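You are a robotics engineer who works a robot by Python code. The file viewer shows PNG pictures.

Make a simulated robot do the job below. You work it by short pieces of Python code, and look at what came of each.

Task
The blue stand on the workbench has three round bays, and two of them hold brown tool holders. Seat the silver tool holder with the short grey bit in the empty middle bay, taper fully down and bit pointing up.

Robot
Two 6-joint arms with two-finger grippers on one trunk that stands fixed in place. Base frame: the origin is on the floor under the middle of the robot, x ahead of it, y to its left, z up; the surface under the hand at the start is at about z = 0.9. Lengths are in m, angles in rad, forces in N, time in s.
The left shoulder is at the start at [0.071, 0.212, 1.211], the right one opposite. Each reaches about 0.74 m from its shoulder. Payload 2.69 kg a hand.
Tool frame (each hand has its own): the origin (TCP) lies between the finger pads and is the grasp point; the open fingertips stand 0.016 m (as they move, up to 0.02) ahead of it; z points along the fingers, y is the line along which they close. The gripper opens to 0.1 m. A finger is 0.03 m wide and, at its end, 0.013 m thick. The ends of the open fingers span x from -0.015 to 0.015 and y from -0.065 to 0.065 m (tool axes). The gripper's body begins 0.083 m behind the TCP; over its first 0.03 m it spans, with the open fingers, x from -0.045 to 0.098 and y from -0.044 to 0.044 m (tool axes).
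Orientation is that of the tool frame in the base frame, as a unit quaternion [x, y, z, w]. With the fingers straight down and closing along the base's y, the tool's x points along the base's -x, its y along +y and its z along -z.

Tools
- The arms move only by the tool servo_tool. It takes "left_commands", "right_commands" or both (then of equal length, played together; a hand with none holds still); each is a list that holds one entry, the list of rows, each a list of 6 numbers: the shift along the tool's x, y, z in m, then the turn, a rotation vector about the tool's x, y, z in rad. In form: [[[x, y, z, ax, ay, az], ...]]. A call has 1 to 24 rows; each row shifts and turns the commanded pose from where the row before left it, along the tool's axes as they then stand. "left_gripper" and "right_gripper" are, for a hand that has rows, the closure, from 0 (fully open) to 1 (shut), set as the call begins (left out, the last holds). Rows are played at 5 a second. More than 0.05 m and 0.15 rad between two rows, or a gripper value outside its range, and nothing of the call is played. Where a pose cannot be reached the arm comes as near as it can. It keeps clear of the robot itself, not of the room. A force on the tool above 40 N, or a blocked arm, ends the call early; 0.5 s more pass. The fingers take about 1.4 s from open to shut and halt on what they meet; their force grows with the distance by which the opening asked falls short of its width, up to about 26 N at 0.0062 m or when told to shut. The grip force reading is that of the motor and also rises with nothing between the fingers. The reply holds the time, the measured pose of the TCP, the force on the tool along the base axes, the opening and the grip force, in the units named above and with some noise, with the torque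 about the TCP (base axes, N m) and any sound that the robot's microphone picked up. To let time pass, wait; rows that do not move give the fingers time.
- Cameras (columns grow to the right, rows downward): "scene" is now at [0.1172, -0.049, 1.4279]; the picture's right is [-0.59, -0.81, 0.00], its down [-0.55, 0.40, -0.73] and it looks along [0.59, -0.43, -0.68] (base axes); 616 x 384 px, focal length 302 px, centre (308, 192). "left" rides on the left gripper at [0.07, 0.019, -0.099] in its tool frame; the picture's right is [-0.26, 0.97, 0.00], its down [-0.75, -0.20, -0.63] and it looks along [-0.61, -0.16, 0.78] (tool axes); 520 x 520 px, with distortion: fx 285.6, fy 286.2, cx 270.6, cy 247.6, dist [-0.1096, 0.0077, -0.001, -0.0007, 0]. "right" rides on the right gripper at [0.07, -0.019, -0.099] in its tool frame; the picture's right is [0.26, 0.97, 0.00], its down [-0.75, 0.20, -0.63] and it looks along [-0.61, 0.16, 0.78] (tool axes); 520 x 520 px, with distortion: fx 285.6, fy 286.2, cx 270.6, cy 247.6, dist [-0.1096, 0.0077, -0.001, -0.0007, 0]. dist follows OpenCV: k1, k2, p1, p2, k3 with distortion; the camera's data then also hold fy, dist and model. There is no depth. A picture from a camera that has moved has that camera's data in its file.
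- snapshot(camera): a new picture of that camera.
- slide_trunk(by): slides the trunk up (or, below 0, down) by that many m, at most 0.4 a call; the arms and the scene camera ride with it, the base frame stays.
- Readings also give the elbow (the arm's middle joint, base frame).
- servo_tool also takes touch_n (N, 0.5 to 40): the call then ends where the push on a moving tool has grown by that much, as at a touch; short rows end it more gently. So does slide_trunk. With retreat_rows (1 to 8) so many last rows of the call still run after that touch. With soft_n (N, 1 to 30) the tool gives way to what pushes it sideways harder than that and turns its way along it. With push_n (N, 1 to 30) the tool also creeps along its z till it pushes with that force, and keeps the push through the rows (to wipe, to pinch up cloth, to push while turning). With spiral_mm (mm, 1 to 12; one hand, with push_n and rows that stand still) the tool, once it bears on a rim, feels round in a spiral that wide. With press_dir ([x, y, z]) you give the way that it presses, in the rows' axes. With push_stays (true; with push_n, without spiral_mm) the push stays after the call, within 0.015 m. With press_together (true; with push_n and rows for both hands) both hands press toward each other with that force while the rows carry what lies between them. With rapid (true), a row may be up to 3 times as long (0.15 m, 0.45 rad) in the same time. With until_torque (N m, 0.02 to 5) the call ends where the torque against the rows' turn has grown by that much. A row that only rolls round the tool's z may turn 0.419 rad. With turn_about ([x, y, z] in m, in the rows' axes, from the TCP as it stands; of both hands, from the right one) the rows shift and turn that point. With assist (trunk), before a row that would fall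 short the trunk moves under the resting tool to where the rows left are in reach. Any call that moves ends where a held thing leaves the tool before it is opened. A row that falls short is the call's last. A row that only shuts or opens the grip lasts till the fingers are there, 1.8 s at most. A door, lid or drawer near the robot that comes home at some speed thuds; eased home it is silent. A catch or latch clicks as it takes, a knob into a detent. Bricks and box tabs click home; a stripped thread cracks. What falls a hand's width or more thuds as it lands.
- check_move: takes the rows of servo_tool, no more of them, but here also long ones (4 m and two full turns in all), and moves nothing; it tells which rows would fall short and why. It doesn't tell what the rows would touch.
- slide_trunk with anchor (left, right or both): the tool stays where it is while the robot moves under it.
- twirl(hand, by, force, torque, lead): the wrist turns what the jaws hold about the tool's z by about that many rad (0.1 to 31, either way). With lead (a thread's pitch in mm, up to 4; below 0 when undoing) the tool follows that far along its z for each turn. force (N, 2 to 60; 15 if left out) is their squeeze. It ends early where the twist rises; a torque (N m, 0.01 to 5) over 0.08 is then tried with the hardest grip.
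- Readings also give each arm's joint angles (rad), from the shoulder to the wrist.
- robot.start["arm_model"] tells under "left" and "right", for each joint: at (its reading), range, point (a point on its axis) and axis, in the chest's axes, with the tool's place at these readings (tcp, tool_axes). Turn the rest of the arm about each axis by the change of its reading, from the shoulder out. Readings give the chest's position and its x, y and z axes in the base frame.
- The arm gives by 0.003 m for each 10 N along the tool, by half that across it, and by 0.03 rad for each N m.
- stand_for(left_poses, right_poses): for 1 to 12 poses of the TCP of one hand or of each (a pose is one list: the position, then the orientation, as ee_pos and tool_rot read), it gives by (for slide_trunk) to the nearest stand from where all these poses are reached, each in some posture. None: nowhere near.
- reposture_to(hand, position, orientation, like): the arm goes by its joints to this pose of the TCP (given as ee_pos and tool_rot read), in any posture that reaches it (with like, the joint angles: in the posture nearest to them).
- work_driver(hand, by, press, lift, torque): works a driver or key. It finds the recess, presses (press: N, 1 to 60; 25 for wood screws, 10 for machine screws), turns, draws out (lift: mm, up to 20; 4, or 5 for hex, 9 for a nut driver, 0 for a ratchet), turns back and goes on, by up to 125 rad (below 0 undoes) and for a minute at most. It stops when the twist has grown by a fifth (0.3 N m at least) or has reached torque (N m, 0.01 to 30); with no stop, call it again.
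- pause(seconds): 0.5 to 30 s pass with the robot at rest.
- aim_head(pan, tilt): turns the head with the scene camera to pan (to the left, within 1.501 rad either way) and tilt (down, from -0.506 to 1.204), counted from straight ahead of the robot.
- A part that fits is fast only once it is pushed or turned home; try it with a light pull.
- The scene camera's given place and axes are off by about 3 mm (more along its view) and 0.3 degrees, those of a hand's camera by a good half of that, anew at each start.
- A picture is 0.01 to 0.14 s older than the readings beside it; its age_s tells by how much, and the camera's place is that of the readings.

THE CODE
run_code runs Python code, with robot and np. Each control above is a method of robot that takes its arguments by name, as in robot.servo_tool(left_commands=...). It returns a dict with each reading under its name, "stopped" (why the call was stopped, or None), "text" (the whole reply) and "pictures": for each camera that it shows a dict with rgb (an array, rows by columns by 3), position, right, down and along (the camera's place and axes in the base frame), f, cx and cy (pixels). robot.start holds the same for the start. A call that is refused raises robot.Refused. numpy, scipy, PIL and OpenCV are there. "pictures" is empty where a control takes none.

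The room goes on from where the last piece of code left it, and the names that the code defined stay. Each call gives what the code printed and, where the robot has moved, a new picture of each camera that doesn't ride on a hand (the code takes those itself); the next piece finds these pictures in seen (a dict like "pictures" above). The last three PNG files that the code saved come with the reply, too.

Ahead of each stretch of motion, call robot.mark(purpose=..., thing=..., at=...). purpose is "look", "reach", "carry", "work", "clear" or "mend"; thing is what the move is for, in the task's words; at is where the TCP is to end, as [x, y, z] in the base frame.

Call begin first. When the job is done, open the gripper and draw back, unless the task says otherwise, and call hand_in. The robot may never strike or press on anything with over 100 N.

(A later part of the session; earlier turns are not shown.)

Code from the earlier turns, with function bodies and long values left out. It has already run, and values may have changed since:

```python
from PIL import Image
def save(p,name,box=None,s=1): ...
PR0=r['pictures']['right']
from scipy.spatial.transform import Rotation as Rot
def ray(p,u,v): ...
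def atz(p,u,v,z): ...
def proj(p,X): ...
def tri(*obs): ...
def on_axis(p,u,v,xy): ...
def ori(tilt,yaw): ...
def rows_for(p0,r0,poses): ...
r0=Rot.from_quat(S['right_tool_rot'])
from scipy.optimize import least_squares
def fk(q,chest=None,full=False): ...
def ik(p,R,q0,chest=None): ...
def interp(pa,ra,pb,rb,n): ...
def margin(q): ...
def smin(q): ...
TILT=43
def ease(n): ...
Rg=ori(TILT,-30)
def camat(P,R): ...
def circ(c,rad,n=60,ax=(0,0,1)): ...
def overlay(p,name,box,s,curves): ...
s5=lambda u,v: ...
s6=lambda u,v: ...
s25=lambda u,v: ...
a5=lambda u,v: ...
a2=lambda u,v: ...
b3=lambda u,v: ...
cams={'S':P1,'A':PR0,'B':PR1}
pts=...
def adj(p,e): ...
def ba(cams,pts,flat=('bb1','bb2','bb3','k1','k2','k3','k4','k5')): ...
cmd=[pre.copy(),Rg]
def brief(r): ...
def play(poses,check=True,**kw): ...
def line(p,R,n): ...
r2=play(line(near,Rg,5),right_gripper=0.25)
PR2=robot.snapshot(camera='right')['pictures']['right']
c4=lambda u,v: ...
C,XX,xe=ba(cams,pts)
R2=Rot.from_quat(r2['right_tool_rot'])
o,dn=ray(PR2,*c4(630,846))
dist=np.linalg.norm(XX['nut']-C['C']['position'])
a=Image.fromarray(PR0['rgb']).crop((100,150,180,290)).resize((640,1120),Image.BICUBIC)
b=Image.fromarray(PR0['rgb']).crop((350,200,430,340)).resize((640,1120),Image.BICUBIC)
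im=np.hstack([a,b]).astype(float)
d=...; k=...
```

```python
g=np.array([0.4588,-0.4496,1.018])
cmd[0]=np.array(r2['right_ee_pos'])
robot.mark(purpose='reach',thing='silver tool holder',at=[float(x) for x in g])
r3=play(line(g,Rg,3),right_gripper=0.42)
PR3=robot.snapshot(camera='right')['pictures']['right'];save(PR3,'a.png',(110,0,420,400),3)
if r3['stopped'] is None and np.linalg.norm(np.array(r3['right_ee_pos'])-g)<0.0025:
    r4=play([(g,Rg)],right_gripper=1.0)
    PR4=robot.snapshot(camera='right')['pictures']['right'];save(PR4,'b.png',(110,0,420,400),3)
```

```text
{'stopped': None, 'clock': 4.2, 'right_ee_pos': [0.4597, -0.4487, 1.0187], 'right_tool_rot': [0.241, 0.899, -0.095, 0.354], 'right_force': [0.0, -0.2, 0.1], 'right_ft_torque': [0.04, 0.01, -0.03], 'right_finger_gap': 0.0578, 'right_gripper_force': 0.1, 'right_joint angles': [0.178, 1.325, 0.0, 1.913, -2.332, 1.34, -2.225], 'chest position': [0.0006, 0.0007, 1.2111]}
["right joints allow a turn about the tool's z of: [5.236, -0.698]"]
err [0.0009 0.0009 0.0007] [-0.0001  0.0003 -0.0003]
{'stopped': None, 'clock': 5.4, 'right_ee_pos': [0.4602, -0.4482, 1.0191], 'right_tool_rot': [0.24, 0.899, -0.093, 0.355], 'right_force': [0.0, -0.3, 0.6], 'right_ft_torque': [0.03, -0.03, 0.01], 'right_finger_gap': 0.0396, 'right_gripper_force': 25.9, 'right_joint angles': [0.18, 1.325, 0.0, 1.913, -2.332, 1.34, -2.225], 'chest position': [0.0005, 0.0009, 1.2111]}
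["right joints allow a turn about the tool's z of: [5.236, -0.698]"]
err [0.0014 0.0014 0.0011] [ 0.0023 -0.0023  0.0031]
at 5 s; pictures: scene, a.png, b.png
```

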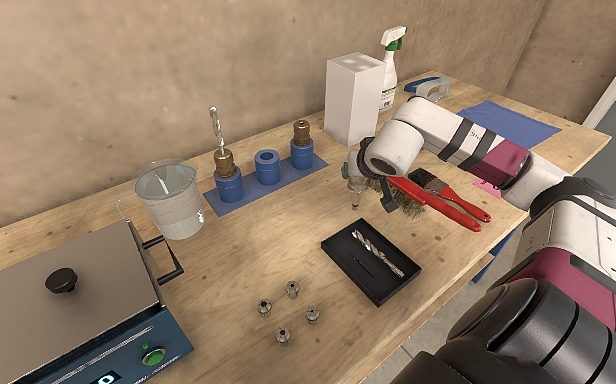

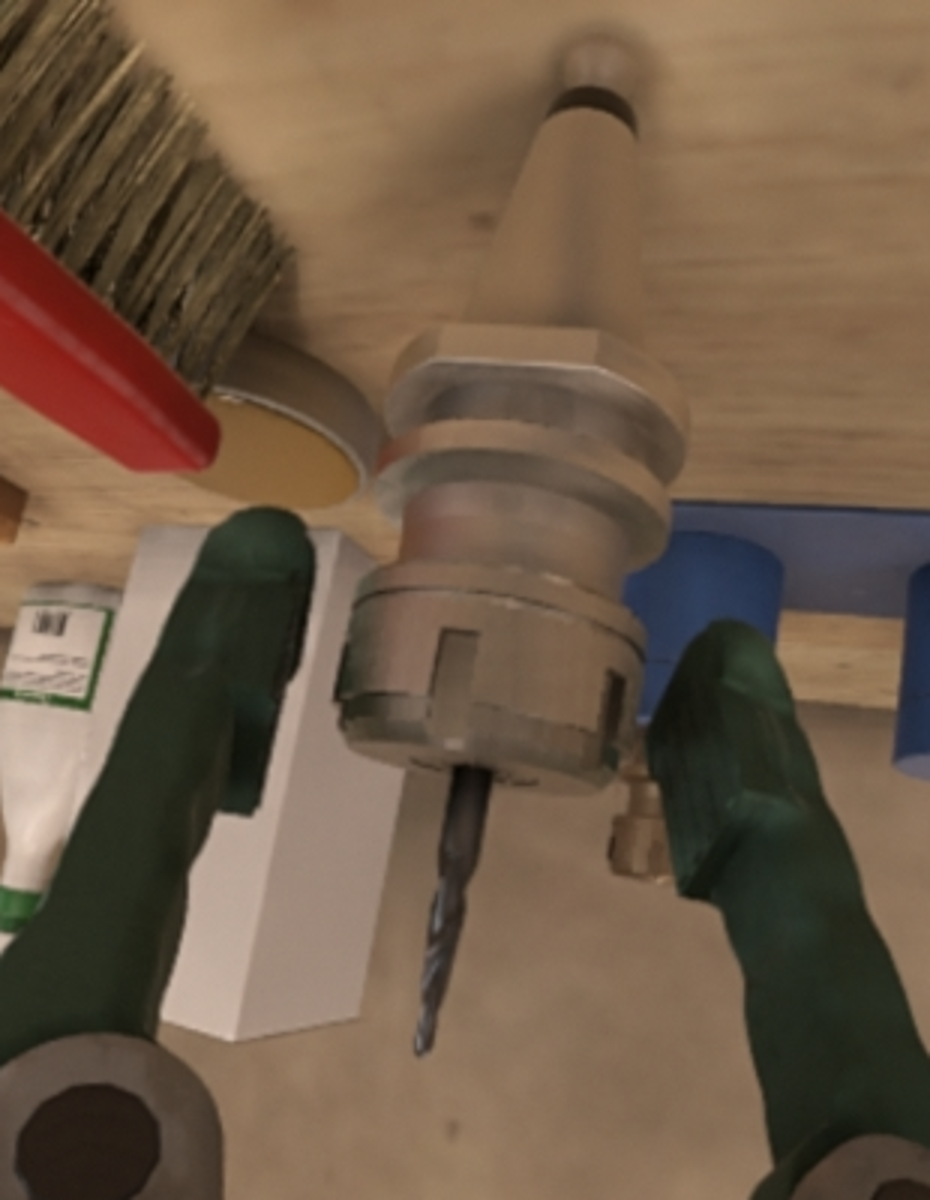

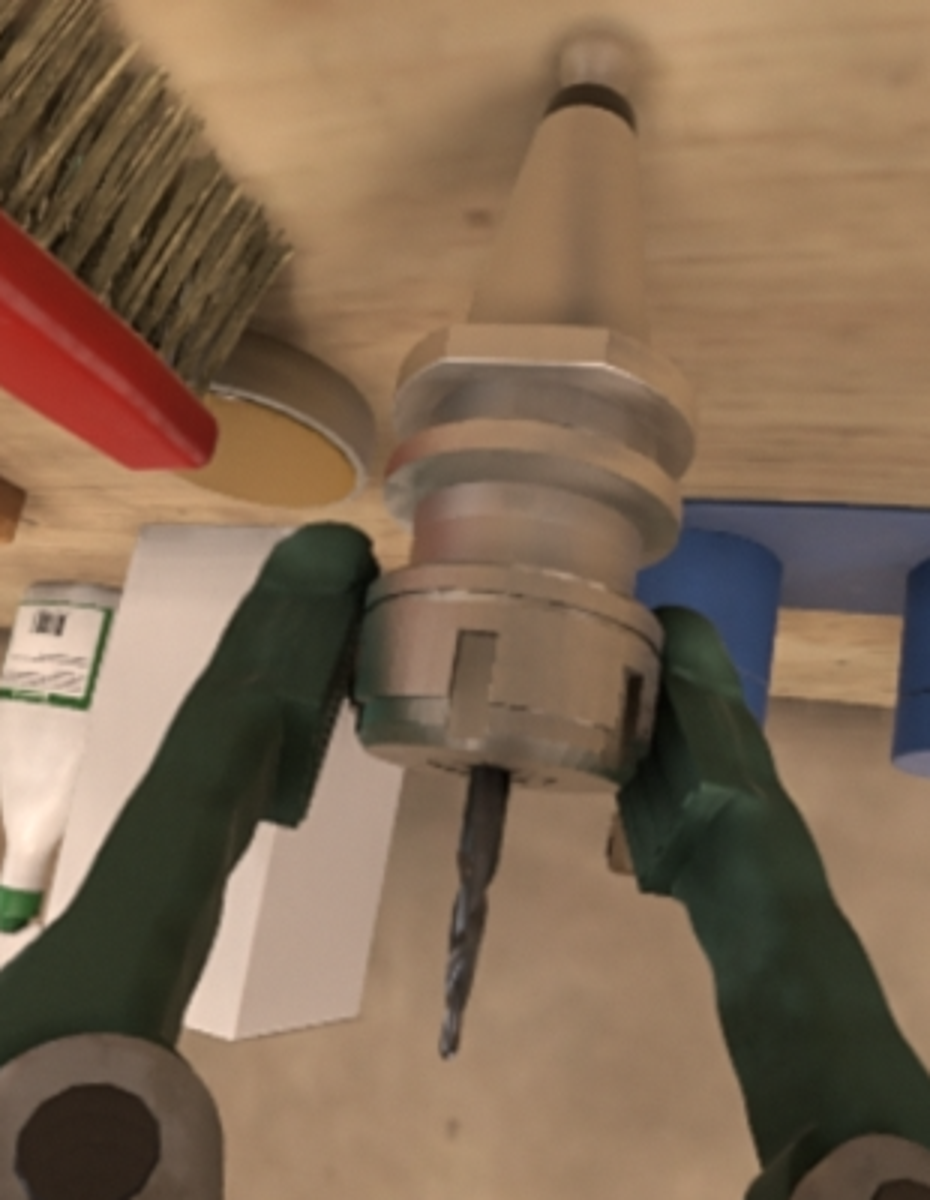

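```python
cmd[0]=np.array(r4['right_ee_pos']);cmd[1]=Rot.from_quat(r4['right_tool_rot'])
over=np.array([0.680,-0.3385,1.110]);Rb=ori(TILT,-15.5)
B=np.array([cmd[0],cmd[0]+[0.003,0,0.09],[0.56,-0.40,1.125],over])
poses=[((1-s)**3*B[0]+3*s*(1-s)**2*B[1]+3*s*s*(1-s)*B[2]+s**3*B[3],cmd[1]*Rot.from_rotvec((cmd[1].inv()*Rb).as_rotvec()*s)) for s in ease(16)]
q=np.array(r4['right_joint angles'])
for p,R in poses: q,e=ik(p,R,q);print(p,round(margin(q).min(),3),round(smin(q),3))
robot.mark(purpose='carry',thing='silver tool holder',at=[0.680,-0.3385,1.022])
r5=play(poses)
PR5=robot.snapshot(camera='right')['pictures']['right'];save(PR5,'a.png',None,2);save(PR5,'b.png',(210,0,410,140),6)
```

```text
[ 0.4603 -0.4482  1.0221] 0.542 0.061
[ 0.4611 -0.4479  1.0303] 0.57 0.06
[ 0.4634 -0.447   1.0422] 0.606 0.058
[ 0.4682 -0.4448  1.056 ] 0.628 0.057
[ 0.4765 -0.4409  1.0703] 0.611 0.058
[ 0.489  -0.4348  1.0836] 0.552 0.061
[ 0.5057 -0.4266  1.095 ] 0.485 0.067
[ 0.5262 -0.4164  1.1039] 0.424 0.074
[ 0.5498 -0.4046  1.1101] 0.384 0.081
[ 0.5753 -0.3918  1.1136] 0.314 0.089
[ 0.6011 -0.3787  1.1149] 0.246 0.096
[ 0.6257 -0.3662  1.1146] 0.188 0.098
[ 0.6474 -0.3552  1.1133] 0.141 0.093
[ 0.6647 -0.3464  1.1118] 0.107 0.088
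[ 0.676  -0.3406  1.1105] 0.085 0.083
[ 0.68   -0.3385  1.11  ] 0.078 0.081
{'stopped': None, 'clock': 9.8, 'right_ee_pos': [0.6808, -0.3404, 1.1103], 'right_tool_rot': [0.126, 0.923, -0.052, 0.36], 'right_force': [0.3, -0.2, -4.7], 'right_ft_torque': [0.02, -0.01, -0.01], 'right_finger_gap': 0.0396, 'right_gripper_force': 26.7, 'right_joint angles': [1.073, 0.677, 0.0, 1.065, -2.747, 1.468, -2.929], 'chest position': [0.0015, -0.0009, 1.2111]}
["right joints allow a turn about the tool's z of: [5.934, 0.0]"]
err [ 0.0008 -0.0019  0.0003] [-0.0035  0.0072 -0.0029]
at 10 s; pictures: scene, a.png, b.png
```

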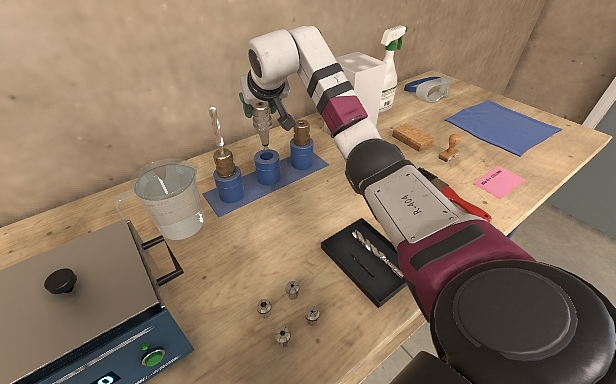

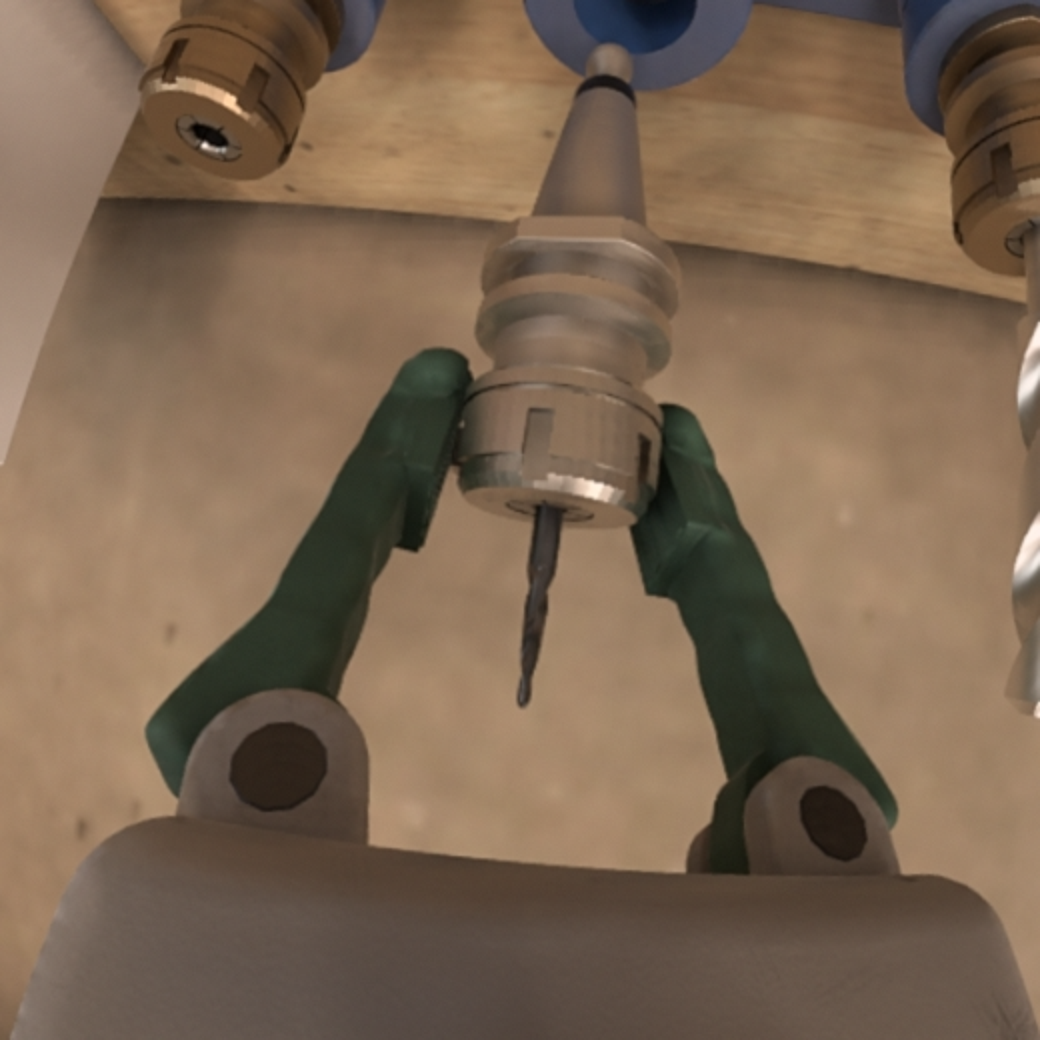

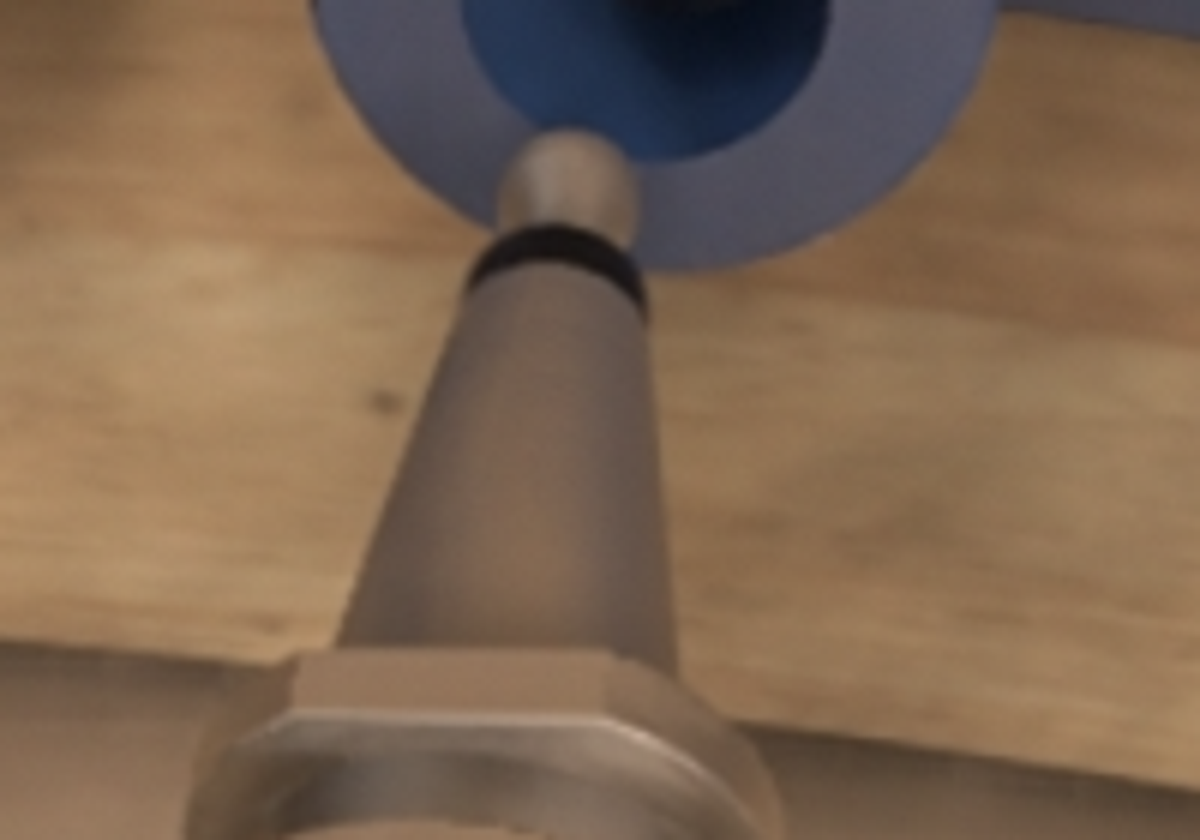

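```python
P5=seen['scene']
H3=adj(PR3,xe[6:12]);H5=adj(PR5,xe[6:12]);S5=adj(P5,xe[:6])
e6=lambda u,v:(210+u/6,v/6)
inner=[(462,10),(475,55),(505,100),(660,162),(720,152),(780,112),(815,65),(830,10)]
outer=[(316,20),(345,100),(400,170),(470,222),(690,271),(790,252),(880,203),(950,130),(995,30)]
def fitc(P):
    P=np.array(P)[:,:2];A=np.c_[2*P,np.ones(len(P))];s=np.linalg.lstsq(A,(P**2).sum(1),rcond=None)[0];return s[:2],round(np.sqrt(s[2]+s[:2]@s[:2]),4)
for z in(.975,.977,.979):print(z,fitc([atz(H5,*e6(*u),z) for u in inner]),fitc([atz(H5,*e6(*u),z) for u in outer]))
print('rb',proj(H5,XX['rb'])*2,'lb',proj(H5,XX['lb'])*2)
print('cam in tool',Rot.from_quat(r5['right_tool_rot']).inv().apply(PR5['position']-r5['right_ee_pos']))
a=Image.fromarray(PR3['rgb']).crop((210,0,350,370)).resize((560,1480),Image.BICUBIC)
b=Image.fromarray(PR5['rgb']).crop((210,0,350,370)).resize((560,1480),Image.BICUBIC)
Image.fromarray(np.hstack([a,b])).save('a.png')
save(P5,'b.png',(230,90,300,190),11)
```

```text
0.975 (array([ 0.6811, -0.3387]), np.float64(0.0173)) (array([ 0.6801, -0.3387]), np.float64(0.0325))
0.977 (array([ 0.6796, -0.3386]), np.float64(0.0171)) (array([ 0.6786, -0.3385]), np.float64(0.0321))
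0.979 (array([ 0.6781, -0.3385]), np.float64(0.0169)) (array([ 0.6771, -0.3384]), np.float64(0.0317))
rb [[214.7738 142.8891]] lb [[1039.8548  229.9421]]
cam in tool [ 0.0689 -0.0197 -0.0992]
at 10 s; pictures: a.png, b.png
```

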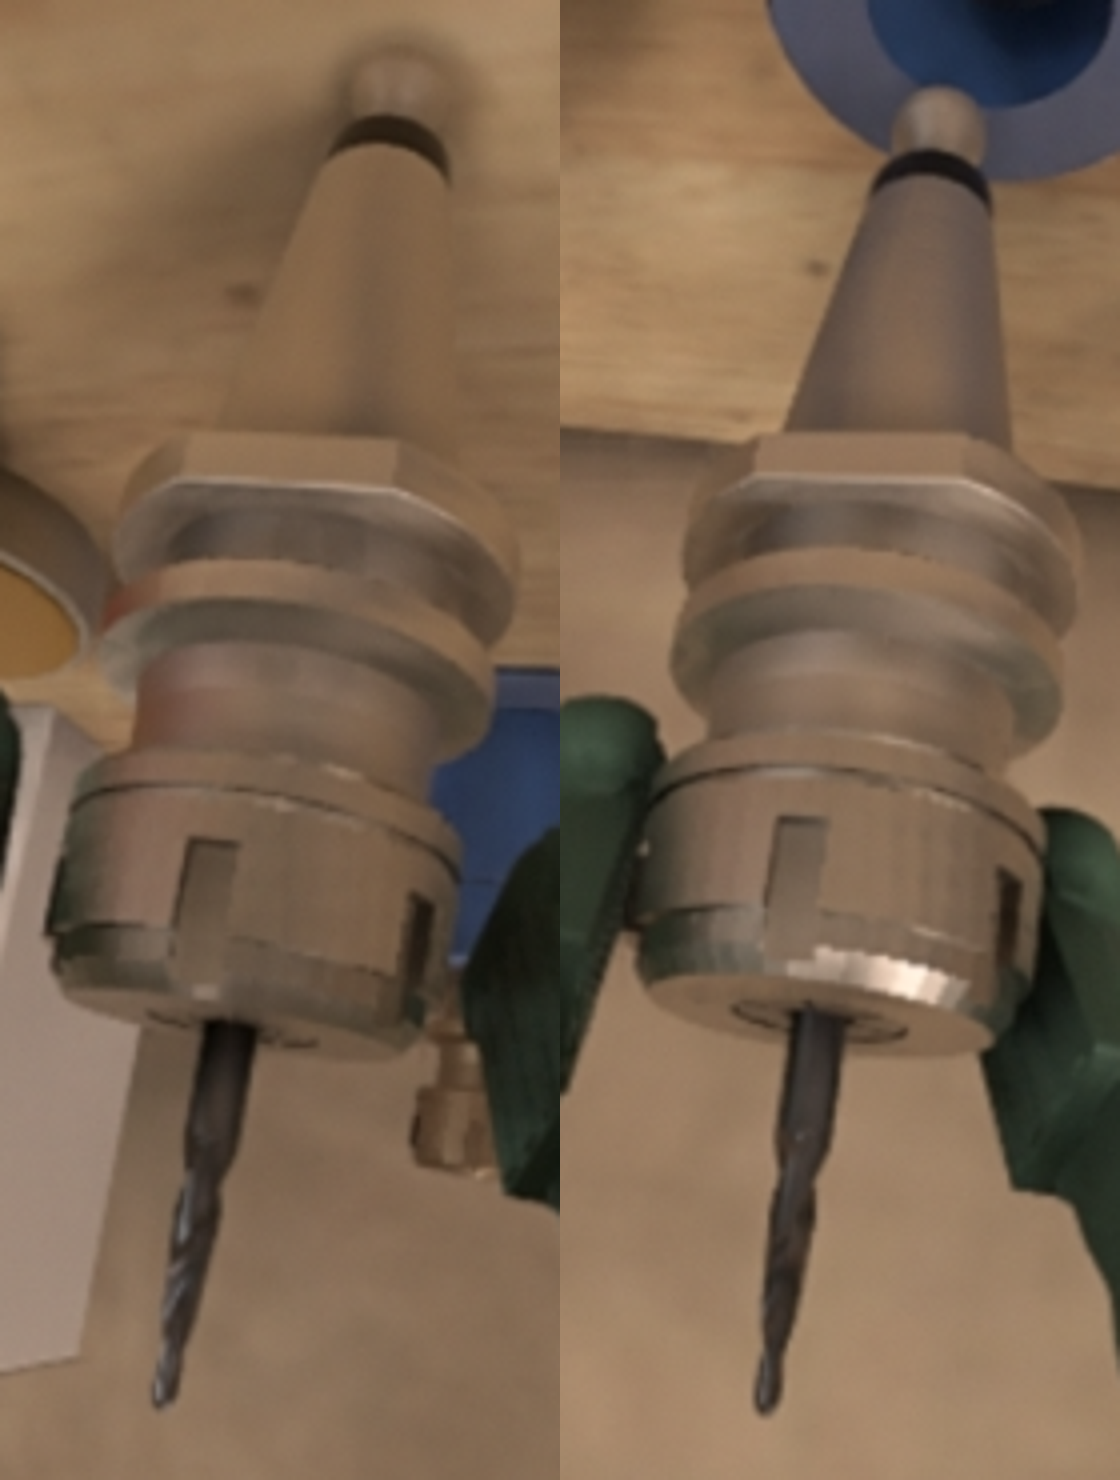

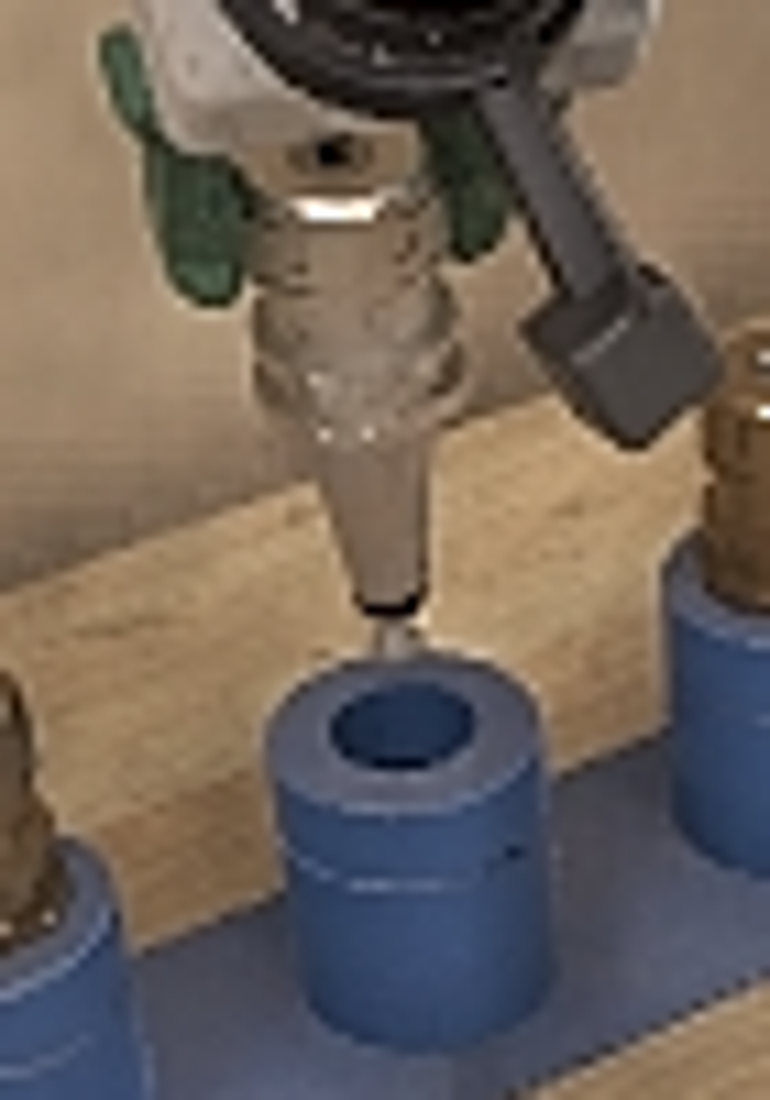

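```python
F=[((163,1408),(765,1416),0),((187,839),(777,816),.021),((239,843),(830,820),.021),((415,892),(1003,868),.021),((187,431),(759,433),.023),((397,441),(968,434),.023),((393,487),(965,479),.023),((180,478),(752,476),.023),((400,98),(940,132),0),((392,142),(934,174),.0088),((232,1027),(819,1020),0)]
ax0=XX['nut'][:2];M=[]
for a,b,rad in F:
    uv=(210+a[0]/4,a[1]/4);Xc,_=on_axis(H3,*uv,ax0);o,d=ray(H3,*uv)
    if rad: Xc=Xc-d/np.linalg.norm(d[:2])*np.sqrt(rad**2-np.sum((Xc[:2]-ax0)**2))
    M.append(Xc-XX['nut'])
M=np.array(M);print(M)
def pnp(H,UV,M,x0):
    s=least_squares(lambda x:(proj(H,Rot.from_rotvec(x[3:]).apply(M)+x[:3])-UV).ravel(),x0)
    return s.x[:3],Rot.from_rotvec(s.x[3:]),np.abs(s.fun).max()
UV=np.array([(210+(b[0]-560)/4,b[1]/4) for a,b,_ in F])
T,Rh,e=pnp(H5,UV,M,np.r_[.68,-.34,1.12,0,0,.25]);axh=Rh.apply([0,0,1])
print('nut top',T,'axis',axh,np.degrees(np.arccos(axh[2])),'stud',T-.127*axh,e)
print('scene pred',(proj(S5,np.array([T,T-.104*axh,XX['bay']]))-[230,90])*11)
print('tri stud',tri((S5,230+398/11,90+643/11),(H5,210+380/4,132/4)),'tri nut',tri((S5,230+332/11,90+156/11),(H5,210+259/4,1020/4)))
```

```text
[[ 0.      0.0001  0.0402]
 [-0.021   0.0004 -0.0138]
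 [-0.0203  0.0053 -0.014 ]
 [-0.0083  0.0193 -0.0142]
 [-0.0215 -0.0083 -0.0572]
 [-0.0188  0.0133 -0.0567]
 [-0.0186  0.0136 -0.0516]
 [-0.0216 -0.0078 -0.0515]
 [ 0.      0.     -0.1265]
 [-0.0082  0.0032 -0.1088]
 [ 0.      0.0001  0.    ]]
nut top [ 0.6795 -0.3372  1.1207] axis [-0.0603  0.0463  0.9971] 4.362761259099499 stud [ 0.6872 -0.343   0.994 ] 0.9937065936917122
scene pred [[337.3292 150.1657]
 [390.4216 563.9845]
 [406.0088 726.2171]]
tri stud (array([ 0.687 , -0.3426,  0.9944]), [0.0004, 0.0004]) tri nut (array([ 0.68  , -0.3366,  1.1201]), [0.0008, 0.0008])
at 10 s; pictures: none, as the robot has not moved
```

```python
p5=np.array(r5['right_ee_pos']);R5=Rot.from_quat(r5['right_tool_rot']);q5=np.array(r5['right_joint angles'])
bay=np.array([0.6792,-0.3386])
Rc=Rot.from_rotvec(np.cross(axh,[0,0,1]))
Pm,Rm=fk(q5);print(Pm-p5,(Rm*R5.inv()).as_rotvec())
for dy in(0,-1,-2,-3,-4,-5):
    Rr=Rot.from_euler('z',dy,degrees=True)*Rc
    out=[]
    for zt in(1.105,1.03):
        p=np.r_[bay,zt]+Rr.apply(p5-T);q,e=ik(p+Pm-p5,Rr*Rm,q5);out.append((p,Rr*R5));print(dy,p,q,margin(q)[[3,5]])
    print(robot.check_move(right_commands=[rows_for(p5,R5,out)])['text'])
```

```text
[-0.0009  0.0016  0.0021] [0.0019 0.0007 0.0015]
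0 [ 0.6799 -0.3414  1.0944] [ 1.0895  0.6748  0.      0.9744 -2.7134  1.4654 -2.9476] [0.149  0.0544]
0 [ 0.6799 -0.3414  1.0194] [ 0.9527  0.6208  0.      0.9668 -2.733   1.313  -2.9398] [0.1293 0.0622]
every row is in reach
-1 [ 0.6798 -0.3414  1.0944] [ 1.0912  0.6707  0.      0.9778 -2.7283  1.4711 -2.9291] [0.134  0.0729]
-1 [ 0.6798 -0.3414  1.0194] [ 0.9544  0.6167  0.      0.9705 -2.7488  1.3191 -2.9194] [0.1136 0.0826]
every row is in reach
-2 [ 0.6798 -0.3414  1.0944] [ 1.0931  0.6664  0.      0.9809 -2.7433  1.4769 -2.9108] [0.119  0.0911]
-2 [ 0.6798 -0.3414  1.0194] [ 0.9564  0.6126  0.      0.9738 -2.7645  1.3252 -2.8993] [0.0979 0.1027]
every row is in reach
-3 [ 0.6797 -0.3414  1.0944] [ 1.0952  0.6621  0.      0.9836 -2.7583  1.4826 -2.8928] [0.104  0.1092]
-3 [ 0.6797 -0.3414  1.0194] [ 0.9584  0.6083  0.      0.9767 -2.7801  1.3314 -2.8795] [0.0822 0.1225]
every row is in reach
-4 [ 0.6797 -0.3414  1.0944] [ 1.0974  0.6578  0.      0.9859 -2.7734  1.4884 -2.875 ] [0.089 0.127]
-4 [ 0.6797 -0.3414  1.0194] [ 0.9607  0.6041  0.      0.9791 -2.7957  1.3376 -2.8599] [0.0666 0.1421]
every row is in reach
-5 [ 0.6796 -0.3414  1.0944] [ 1.0998  0.6534  0.      0.9878 -2.7884  1.4942 -2.8574] [0.074  0.1446]
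-5 [ 0.6796 -0.3414  1.0194] [ 0.9631  0.5998  0.      0.9811 -2.8113  1.3438 -2.8405] [0.0511 0.1615]
every row is in reach
at 10 s; pictures: scene
```

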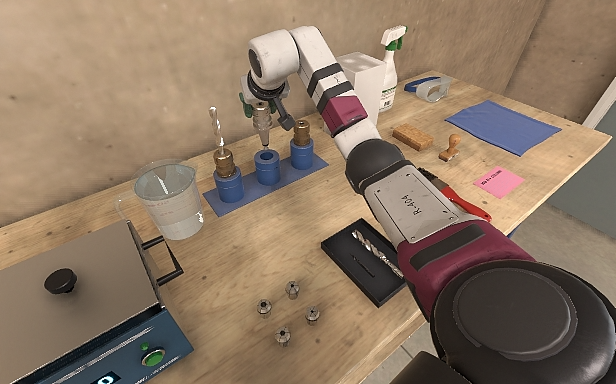

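```python
Rr=Rot.from_euler('z',-2,degrees=True)*Rc
cmd[0],cmd[1]=p5,R5
poses=[]
for a,zt in zip([.25,.65,.92,1,1,1,1],[1.1195,1.115,1.107,1.097,1.086,1.078,1.074]):
    Ra=Rot.from_rotvec(Rr.as_rotvec()*a)
    poses.append((np.r_[T[:2]+(bay-T[:2])*a,zt]+Ra.apply(p5-T),Ra*R5))
robot.mark(purpose='carry',thing='silver tool holder',at=[0.680,-0.3414,1.022])
r6=play(poses)
PR6=robot.snapshot(camera='right')['pictures']['right'];H6=adj(PR6,xe[6:12])
def carry(Ha,Hb,X):
    Ma=np.c_[Ha['right'],Ha['down'],Ha['along']];Mb=np.c_[Hb['right'],Hb['down'],Hb['along']]
    return (np.atleast_2d(X)-Ha['position'])@Ma@Mb.T+Hb['position']
print(carry(H5,H6,[T,T-.057*axh,T-.127*axh]))
overlay(H6,'a.png',(200,0,400,370),4,[circ(np.r_[bay,.977],.017),circ(np.r_[bay,.977],.032),carry(H5,H6,Rh.apply(M)+T)])
save(PR6,'b.png',(210,0,410,140),6)
```

```text
{'stopped': None, 'clock': 11.7, 'right_ee_pos': [0.6789, -0.341, 1.0636], 'right_tool_rot': [0.148, 0.932, -0.039, 0.329], 'right_force': [0.0, -0.4, -4.6], 'right_ft_torque': [0.04, 0.0, -0.03], 'right_finger_gap': 0.0396, 'right_gripper_force': 25.5, 'right_joint angles': [1.025, 0.649, 0.0, 0.998, -2.745, 1.417, -2.902], 'chest position': [0.0016, -0.0008, 1.2111]}
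["right joints allow a turn about the tool's z of: [5.76, 0.0]"]
err [-0.0009  0.0004  0.0002] [ 0.0013 -0.0015  0.0026]
[[ 0.6791 -0.3386  1.0731]
 [ 0.6794 -0.3385  1.0161]
 [ 0.6797 -0.3385  0.9461]]
at 12 s; pictures: scene, a.png, b.png
```

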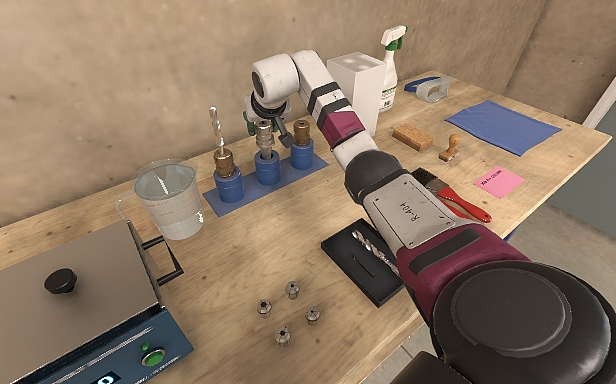

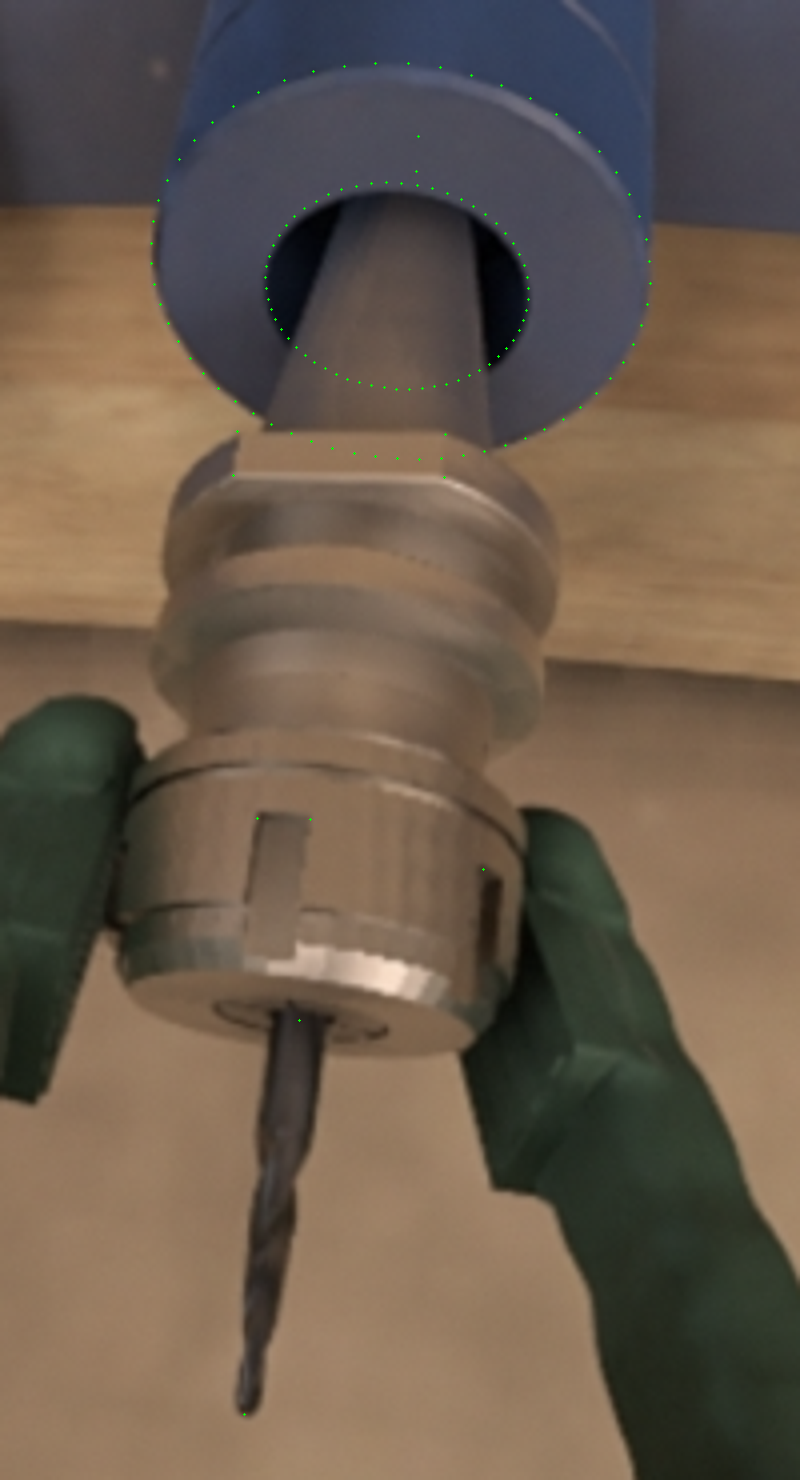

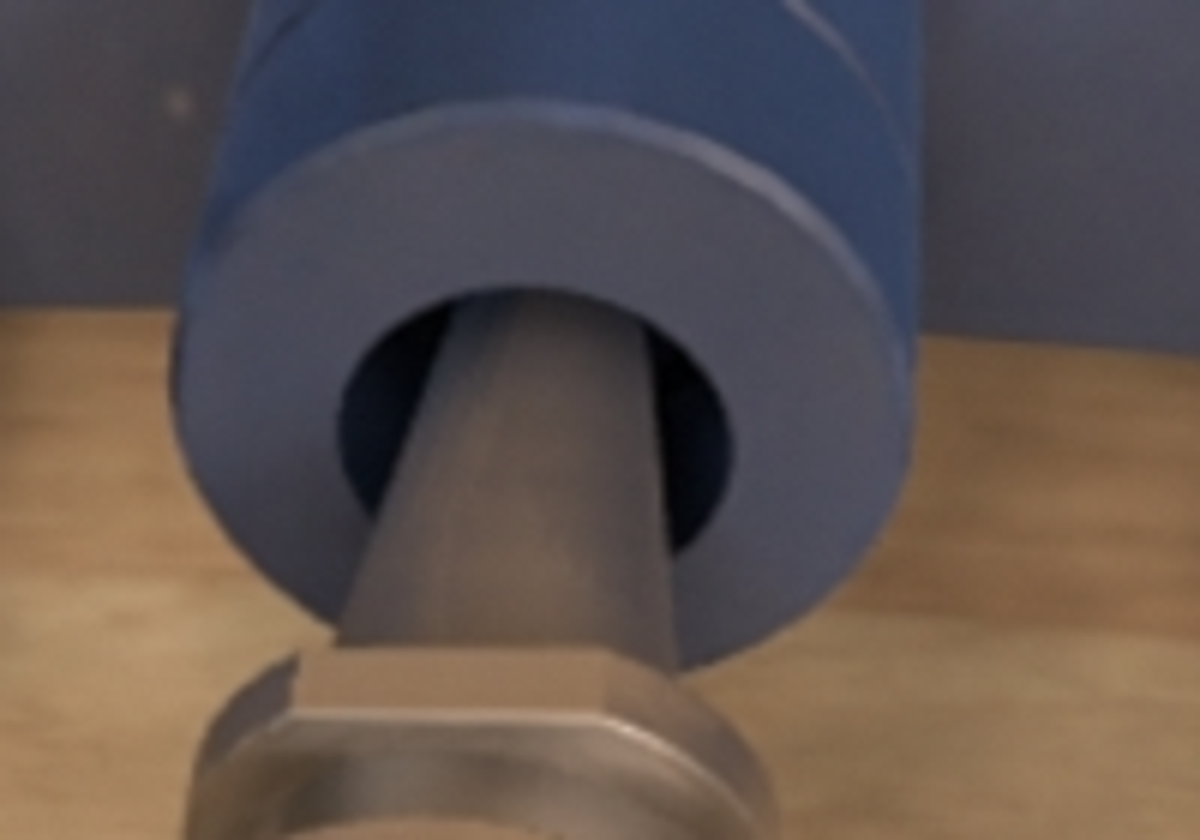

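```python
cmd[0]=np.array(r6['right_ee_pos']);cmd[1]=Rot.from_quat(r6['right_tool_rot'])
dz=np.cumsum([.005]*7+[.002]*6)
poses=[(cmd[0]+[0.0006*min(1,d/.015),0,-d],cmd[1]) for d in dz]
robot.mark(purpose='carry',thing='silver tool holder',at=[0.6795,-0.341,1.023])
r7=play(poses,touch_n=7)
PR7=robot.snapshot(camera='right')['pictures']['right'];H7=adj(PR7,xe[6:12])
print(carry(H5,H7,[T,T-.057*axh,T-.127*axh]))
overlay(H7,'a.png',(0,0,520,400),3,[circ(np.r_[bay,.977],.032),carry(H5,H7,Rh.apply(M)+T)])
```

```text
{'stopped': "stopped in row 13 (right hand): the force on the tool changed by as much as was asked; the commanded pose now lies on the row's line, as far along as the tool got", 'clock': 14.8, 'right_ee_pos': [0.6793, -0.3422, 1.0242], 'right_tool_rot': [0.148, 0.932, -0.038, 0.33], 'right_force': [0.5, 0.5, -4.3], 'right_ft_torque': [0.04, -0.03, -0.04], 'right_finger_gap': 0.0396, 'right_gripper_force': 25.7, 'right_joint angles': [0.96, 0.62, 0.0, 0.977, -2.758, 1.33, -2.901], 'chest position': [0.0013, -0.0005, 1.211]}
["right joints allow a turn about the tool's z of: [5.76, 0.0]", "stopped in row 13 (right hand): the force on the tool changed by as much as was asked; the commanded pose now lies on the row's line, as far along as the tool got"]
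err [-0.0002 -0.0012  0.0076] [ 0.0016 -0.0022  0.0007]
[[ 0.6799 -0.3393  1.0342]
 [ 0.6801 -0.3393  0.9772]
 [ 0.6803 -0.3392  0.9072]]
at 15 s; pictures: scene, a.png
```

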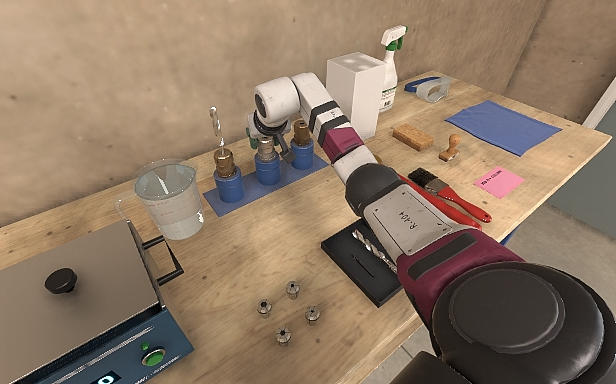

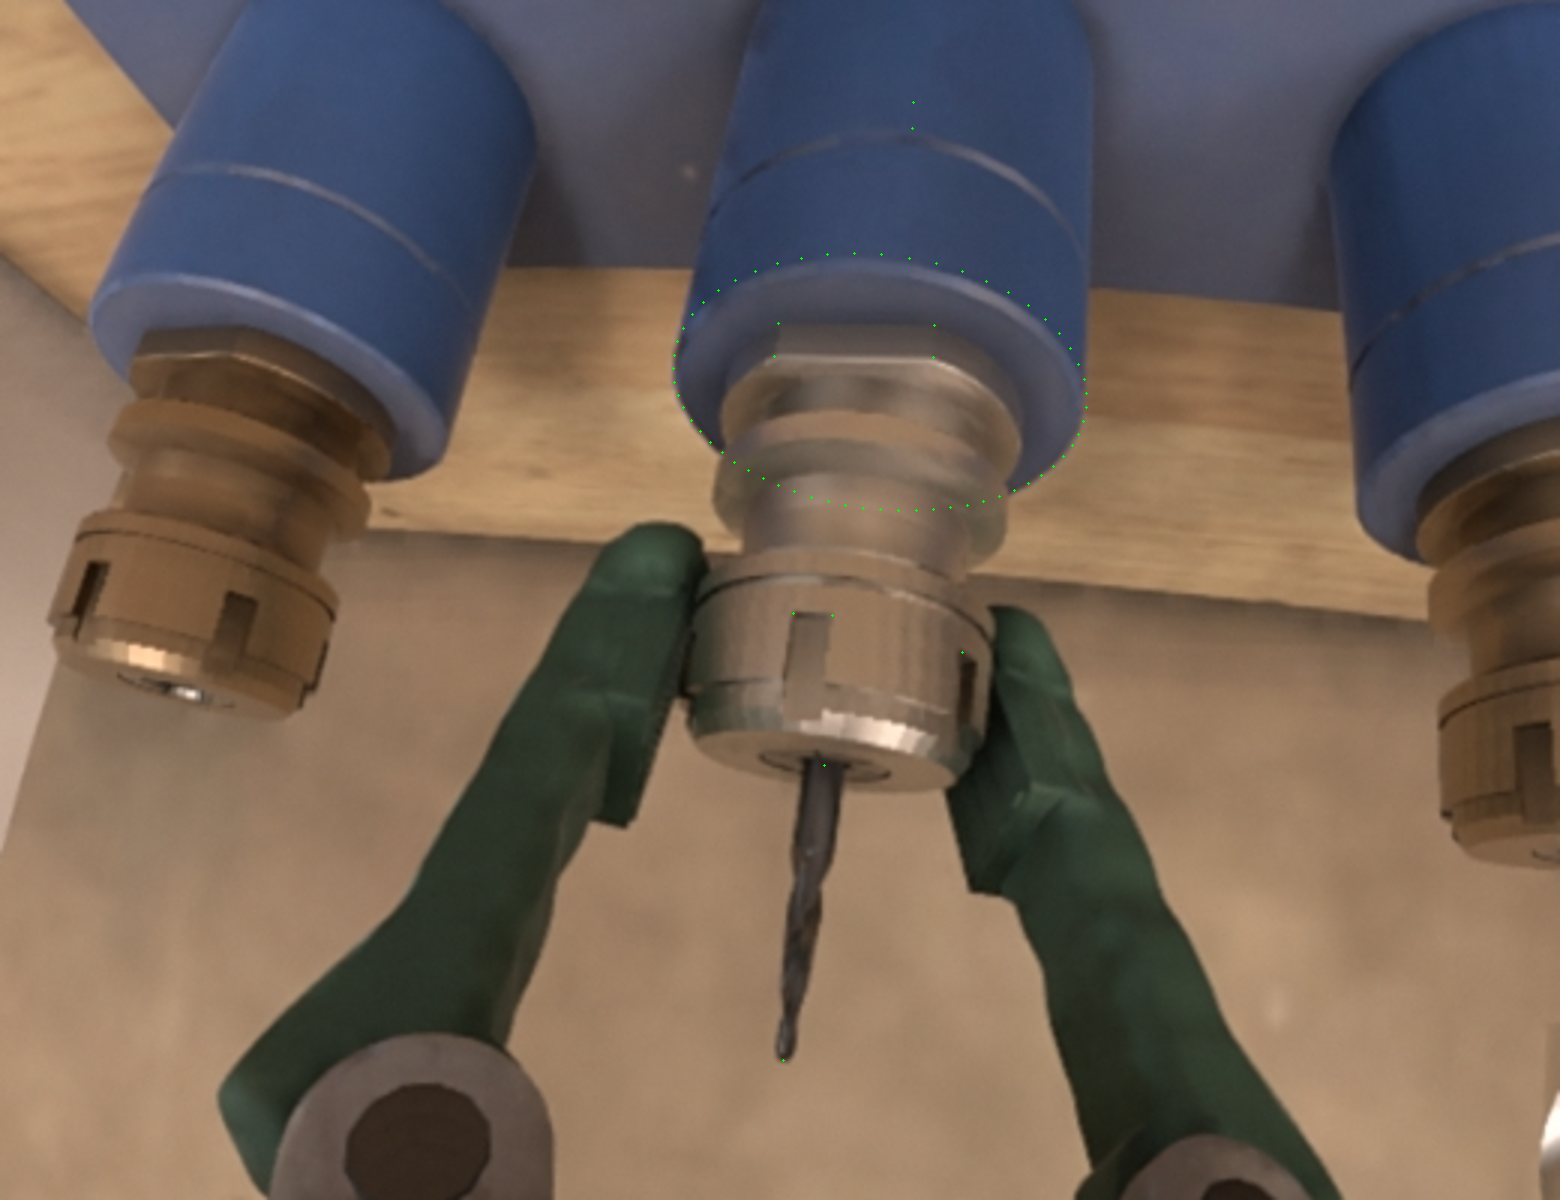

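```python
cmd[0]=np.array(r7['right_ee_pos']);cmd[1]=Rot.from_quat(r7['right_tool_rot'])
robot.mark(purpose='work',thing='silver tool holder',at=[0.6793,-0.342,1.022])
r8=play([(cmd[0]+[0,0.0003,-d],cmd[1]) for d in(.0015,.003,.003,.003)],check=False)
PR8=robot.snapshot(camera='right')['pictures']['right'];H8=adj(PR8,xe[6:12])
print(carry(H5,H8,[T,T-.057*axh,T-.127*axh]))
overlay(H8,'a.png',(0,0,520,400),3,[circ(np.r_[bay,.977],.032),carry(H5,H8,Rh.apply(M)+T)])
```

```text
{'stopped': None, 'clock': 15.7, 'right_ee_pos': [0.6792, -0.3422, 1.0242], 'right_tool_rot': [0.147, 0.931, -0.038, 0.332], 'right_force': [3.2, -1.7, 1.2], 'right_ft_torque': [-0.02, 0.02, -0.01], 'right_finger_gap': 0.0396, 'right_gripper_force': 26.0, 'right_joint angles': [0.958, 0.618, 0.0, 0.983, -2.761, 1.326, -2.899], 'chest position': [0.0011, 0.0003, 1.2109]}
["right joints allow a turn about the tool's z of: [5.76, 0.0]"]
err [-0.0001 -0.0003  0.003 ] [-0.0013 -0.0043  0.0017]
[[ 0.6785 -0.3391  1.0347]
 [ 0.6789 -0.3391  0.9777]
 [ 0.6795 -0.3391  0.9077]]
at 16 s; pictures: scene, a.png
```

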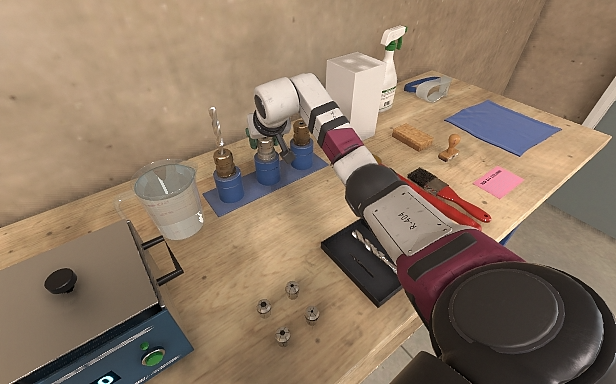

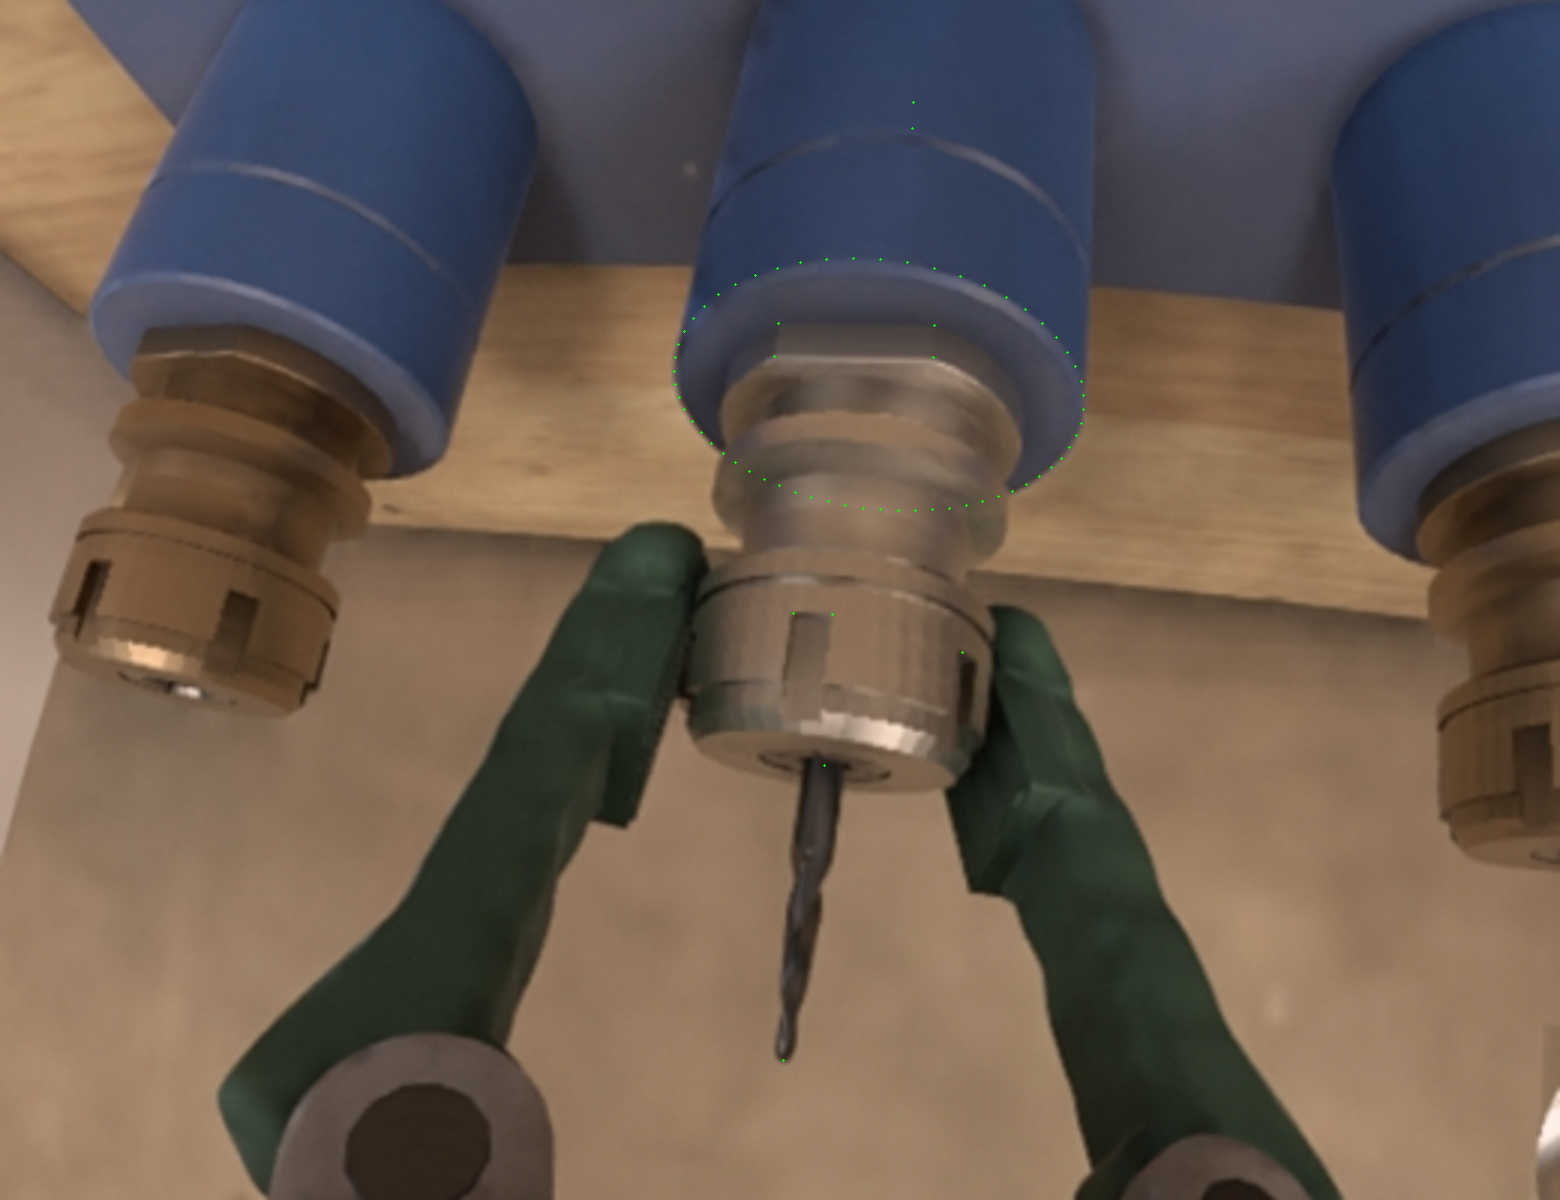

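```python
cmd[0]=np.array(r8['right_ee_pos']);cmd[1]=Rot.from_quat(r8['right_tool_rot'])
back=cmd[0]-0.15*cmd[1].apply([0,0,1])+[-0.02,0,0]
robot.mark(purpose='clear',thing='silver tool holder',at=[float(x) for x in back])
r9=play([(cmd[0],cmd[1])],check=False,right_gripper=0.3)
PR9=robot.snapshot(camera='right')['pictures']['right'];H9=adj(PR9,xe[6:12])
overlay(H9,'a.png',(0,0,520,400),3,[carry(H5,H9,Rh.apply(M)+T)])
if r9['right_finger_gap']>0.06:
    r10=play(line(back,cmd[1],7),right_gripper=0.0)
    PR10=robot.snapshot(camera='right')['pictures']['right'];save(PR10,'b.png',(100,0,500,280),4)
    save(robot.snapshot(camera='scene')['pictures']['scene'],'c.png',(190,90,350,230),7)
```

```text
{'stopped': None, 'clock': 18.1, 'right_ee_pos': [0.6797, -0.3421, 1.0237], 'right_tool_rot': [0.147, 0.931, -0.038, 0.331], 'right_force': [0.3, 0.7, -0.7], 'right_ft_torque': [0.01, 0.02, 0.0], 'right_finger_gap': 0.0696, 'right_gripper_force': 0.0, 'right_joint angles': [0.962, 0.616, 0.0, 0.97, -2.761, 1.323, -2.902], 'chest position': [-0.0001, -0.0006, 1.2104]}
["right joints allow a turn about the tool's z of: [5.76, 0.0]"]
err [ 0.0005  0.0001 -0.0005] [ 0.0003  0.0019 -0.0001]
{'stopped': None, 'clock': 20.0, 'right_ee_pos': [0.5694, -0.3159, 1.1378], 'right_tool_rot': [0.147, 0.931, -0.038, 0.331], 'right_force': [0.4, -0.3, -0.1], 'right_ft_torque': [0.02, 0.02, 0.04], 'right_finger_gap': 0.0995, 'right_gripper_force': 0.1, 'right_joint angles': [0.92, 0.822, 0.0, 1.649, -2.536, 1.904, -2.637], 'chest position': [-0.0001, -0.0007, 1.2104]}
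["right joints allow a turn about the tool's z of: [5.585, -0.349]"]
err [ 0.0012  0.001  -0.0029] [ 0.0003  0.0019 -0.0001]
at 20 s; pictures: scene, a.png, b.png, c.png
```

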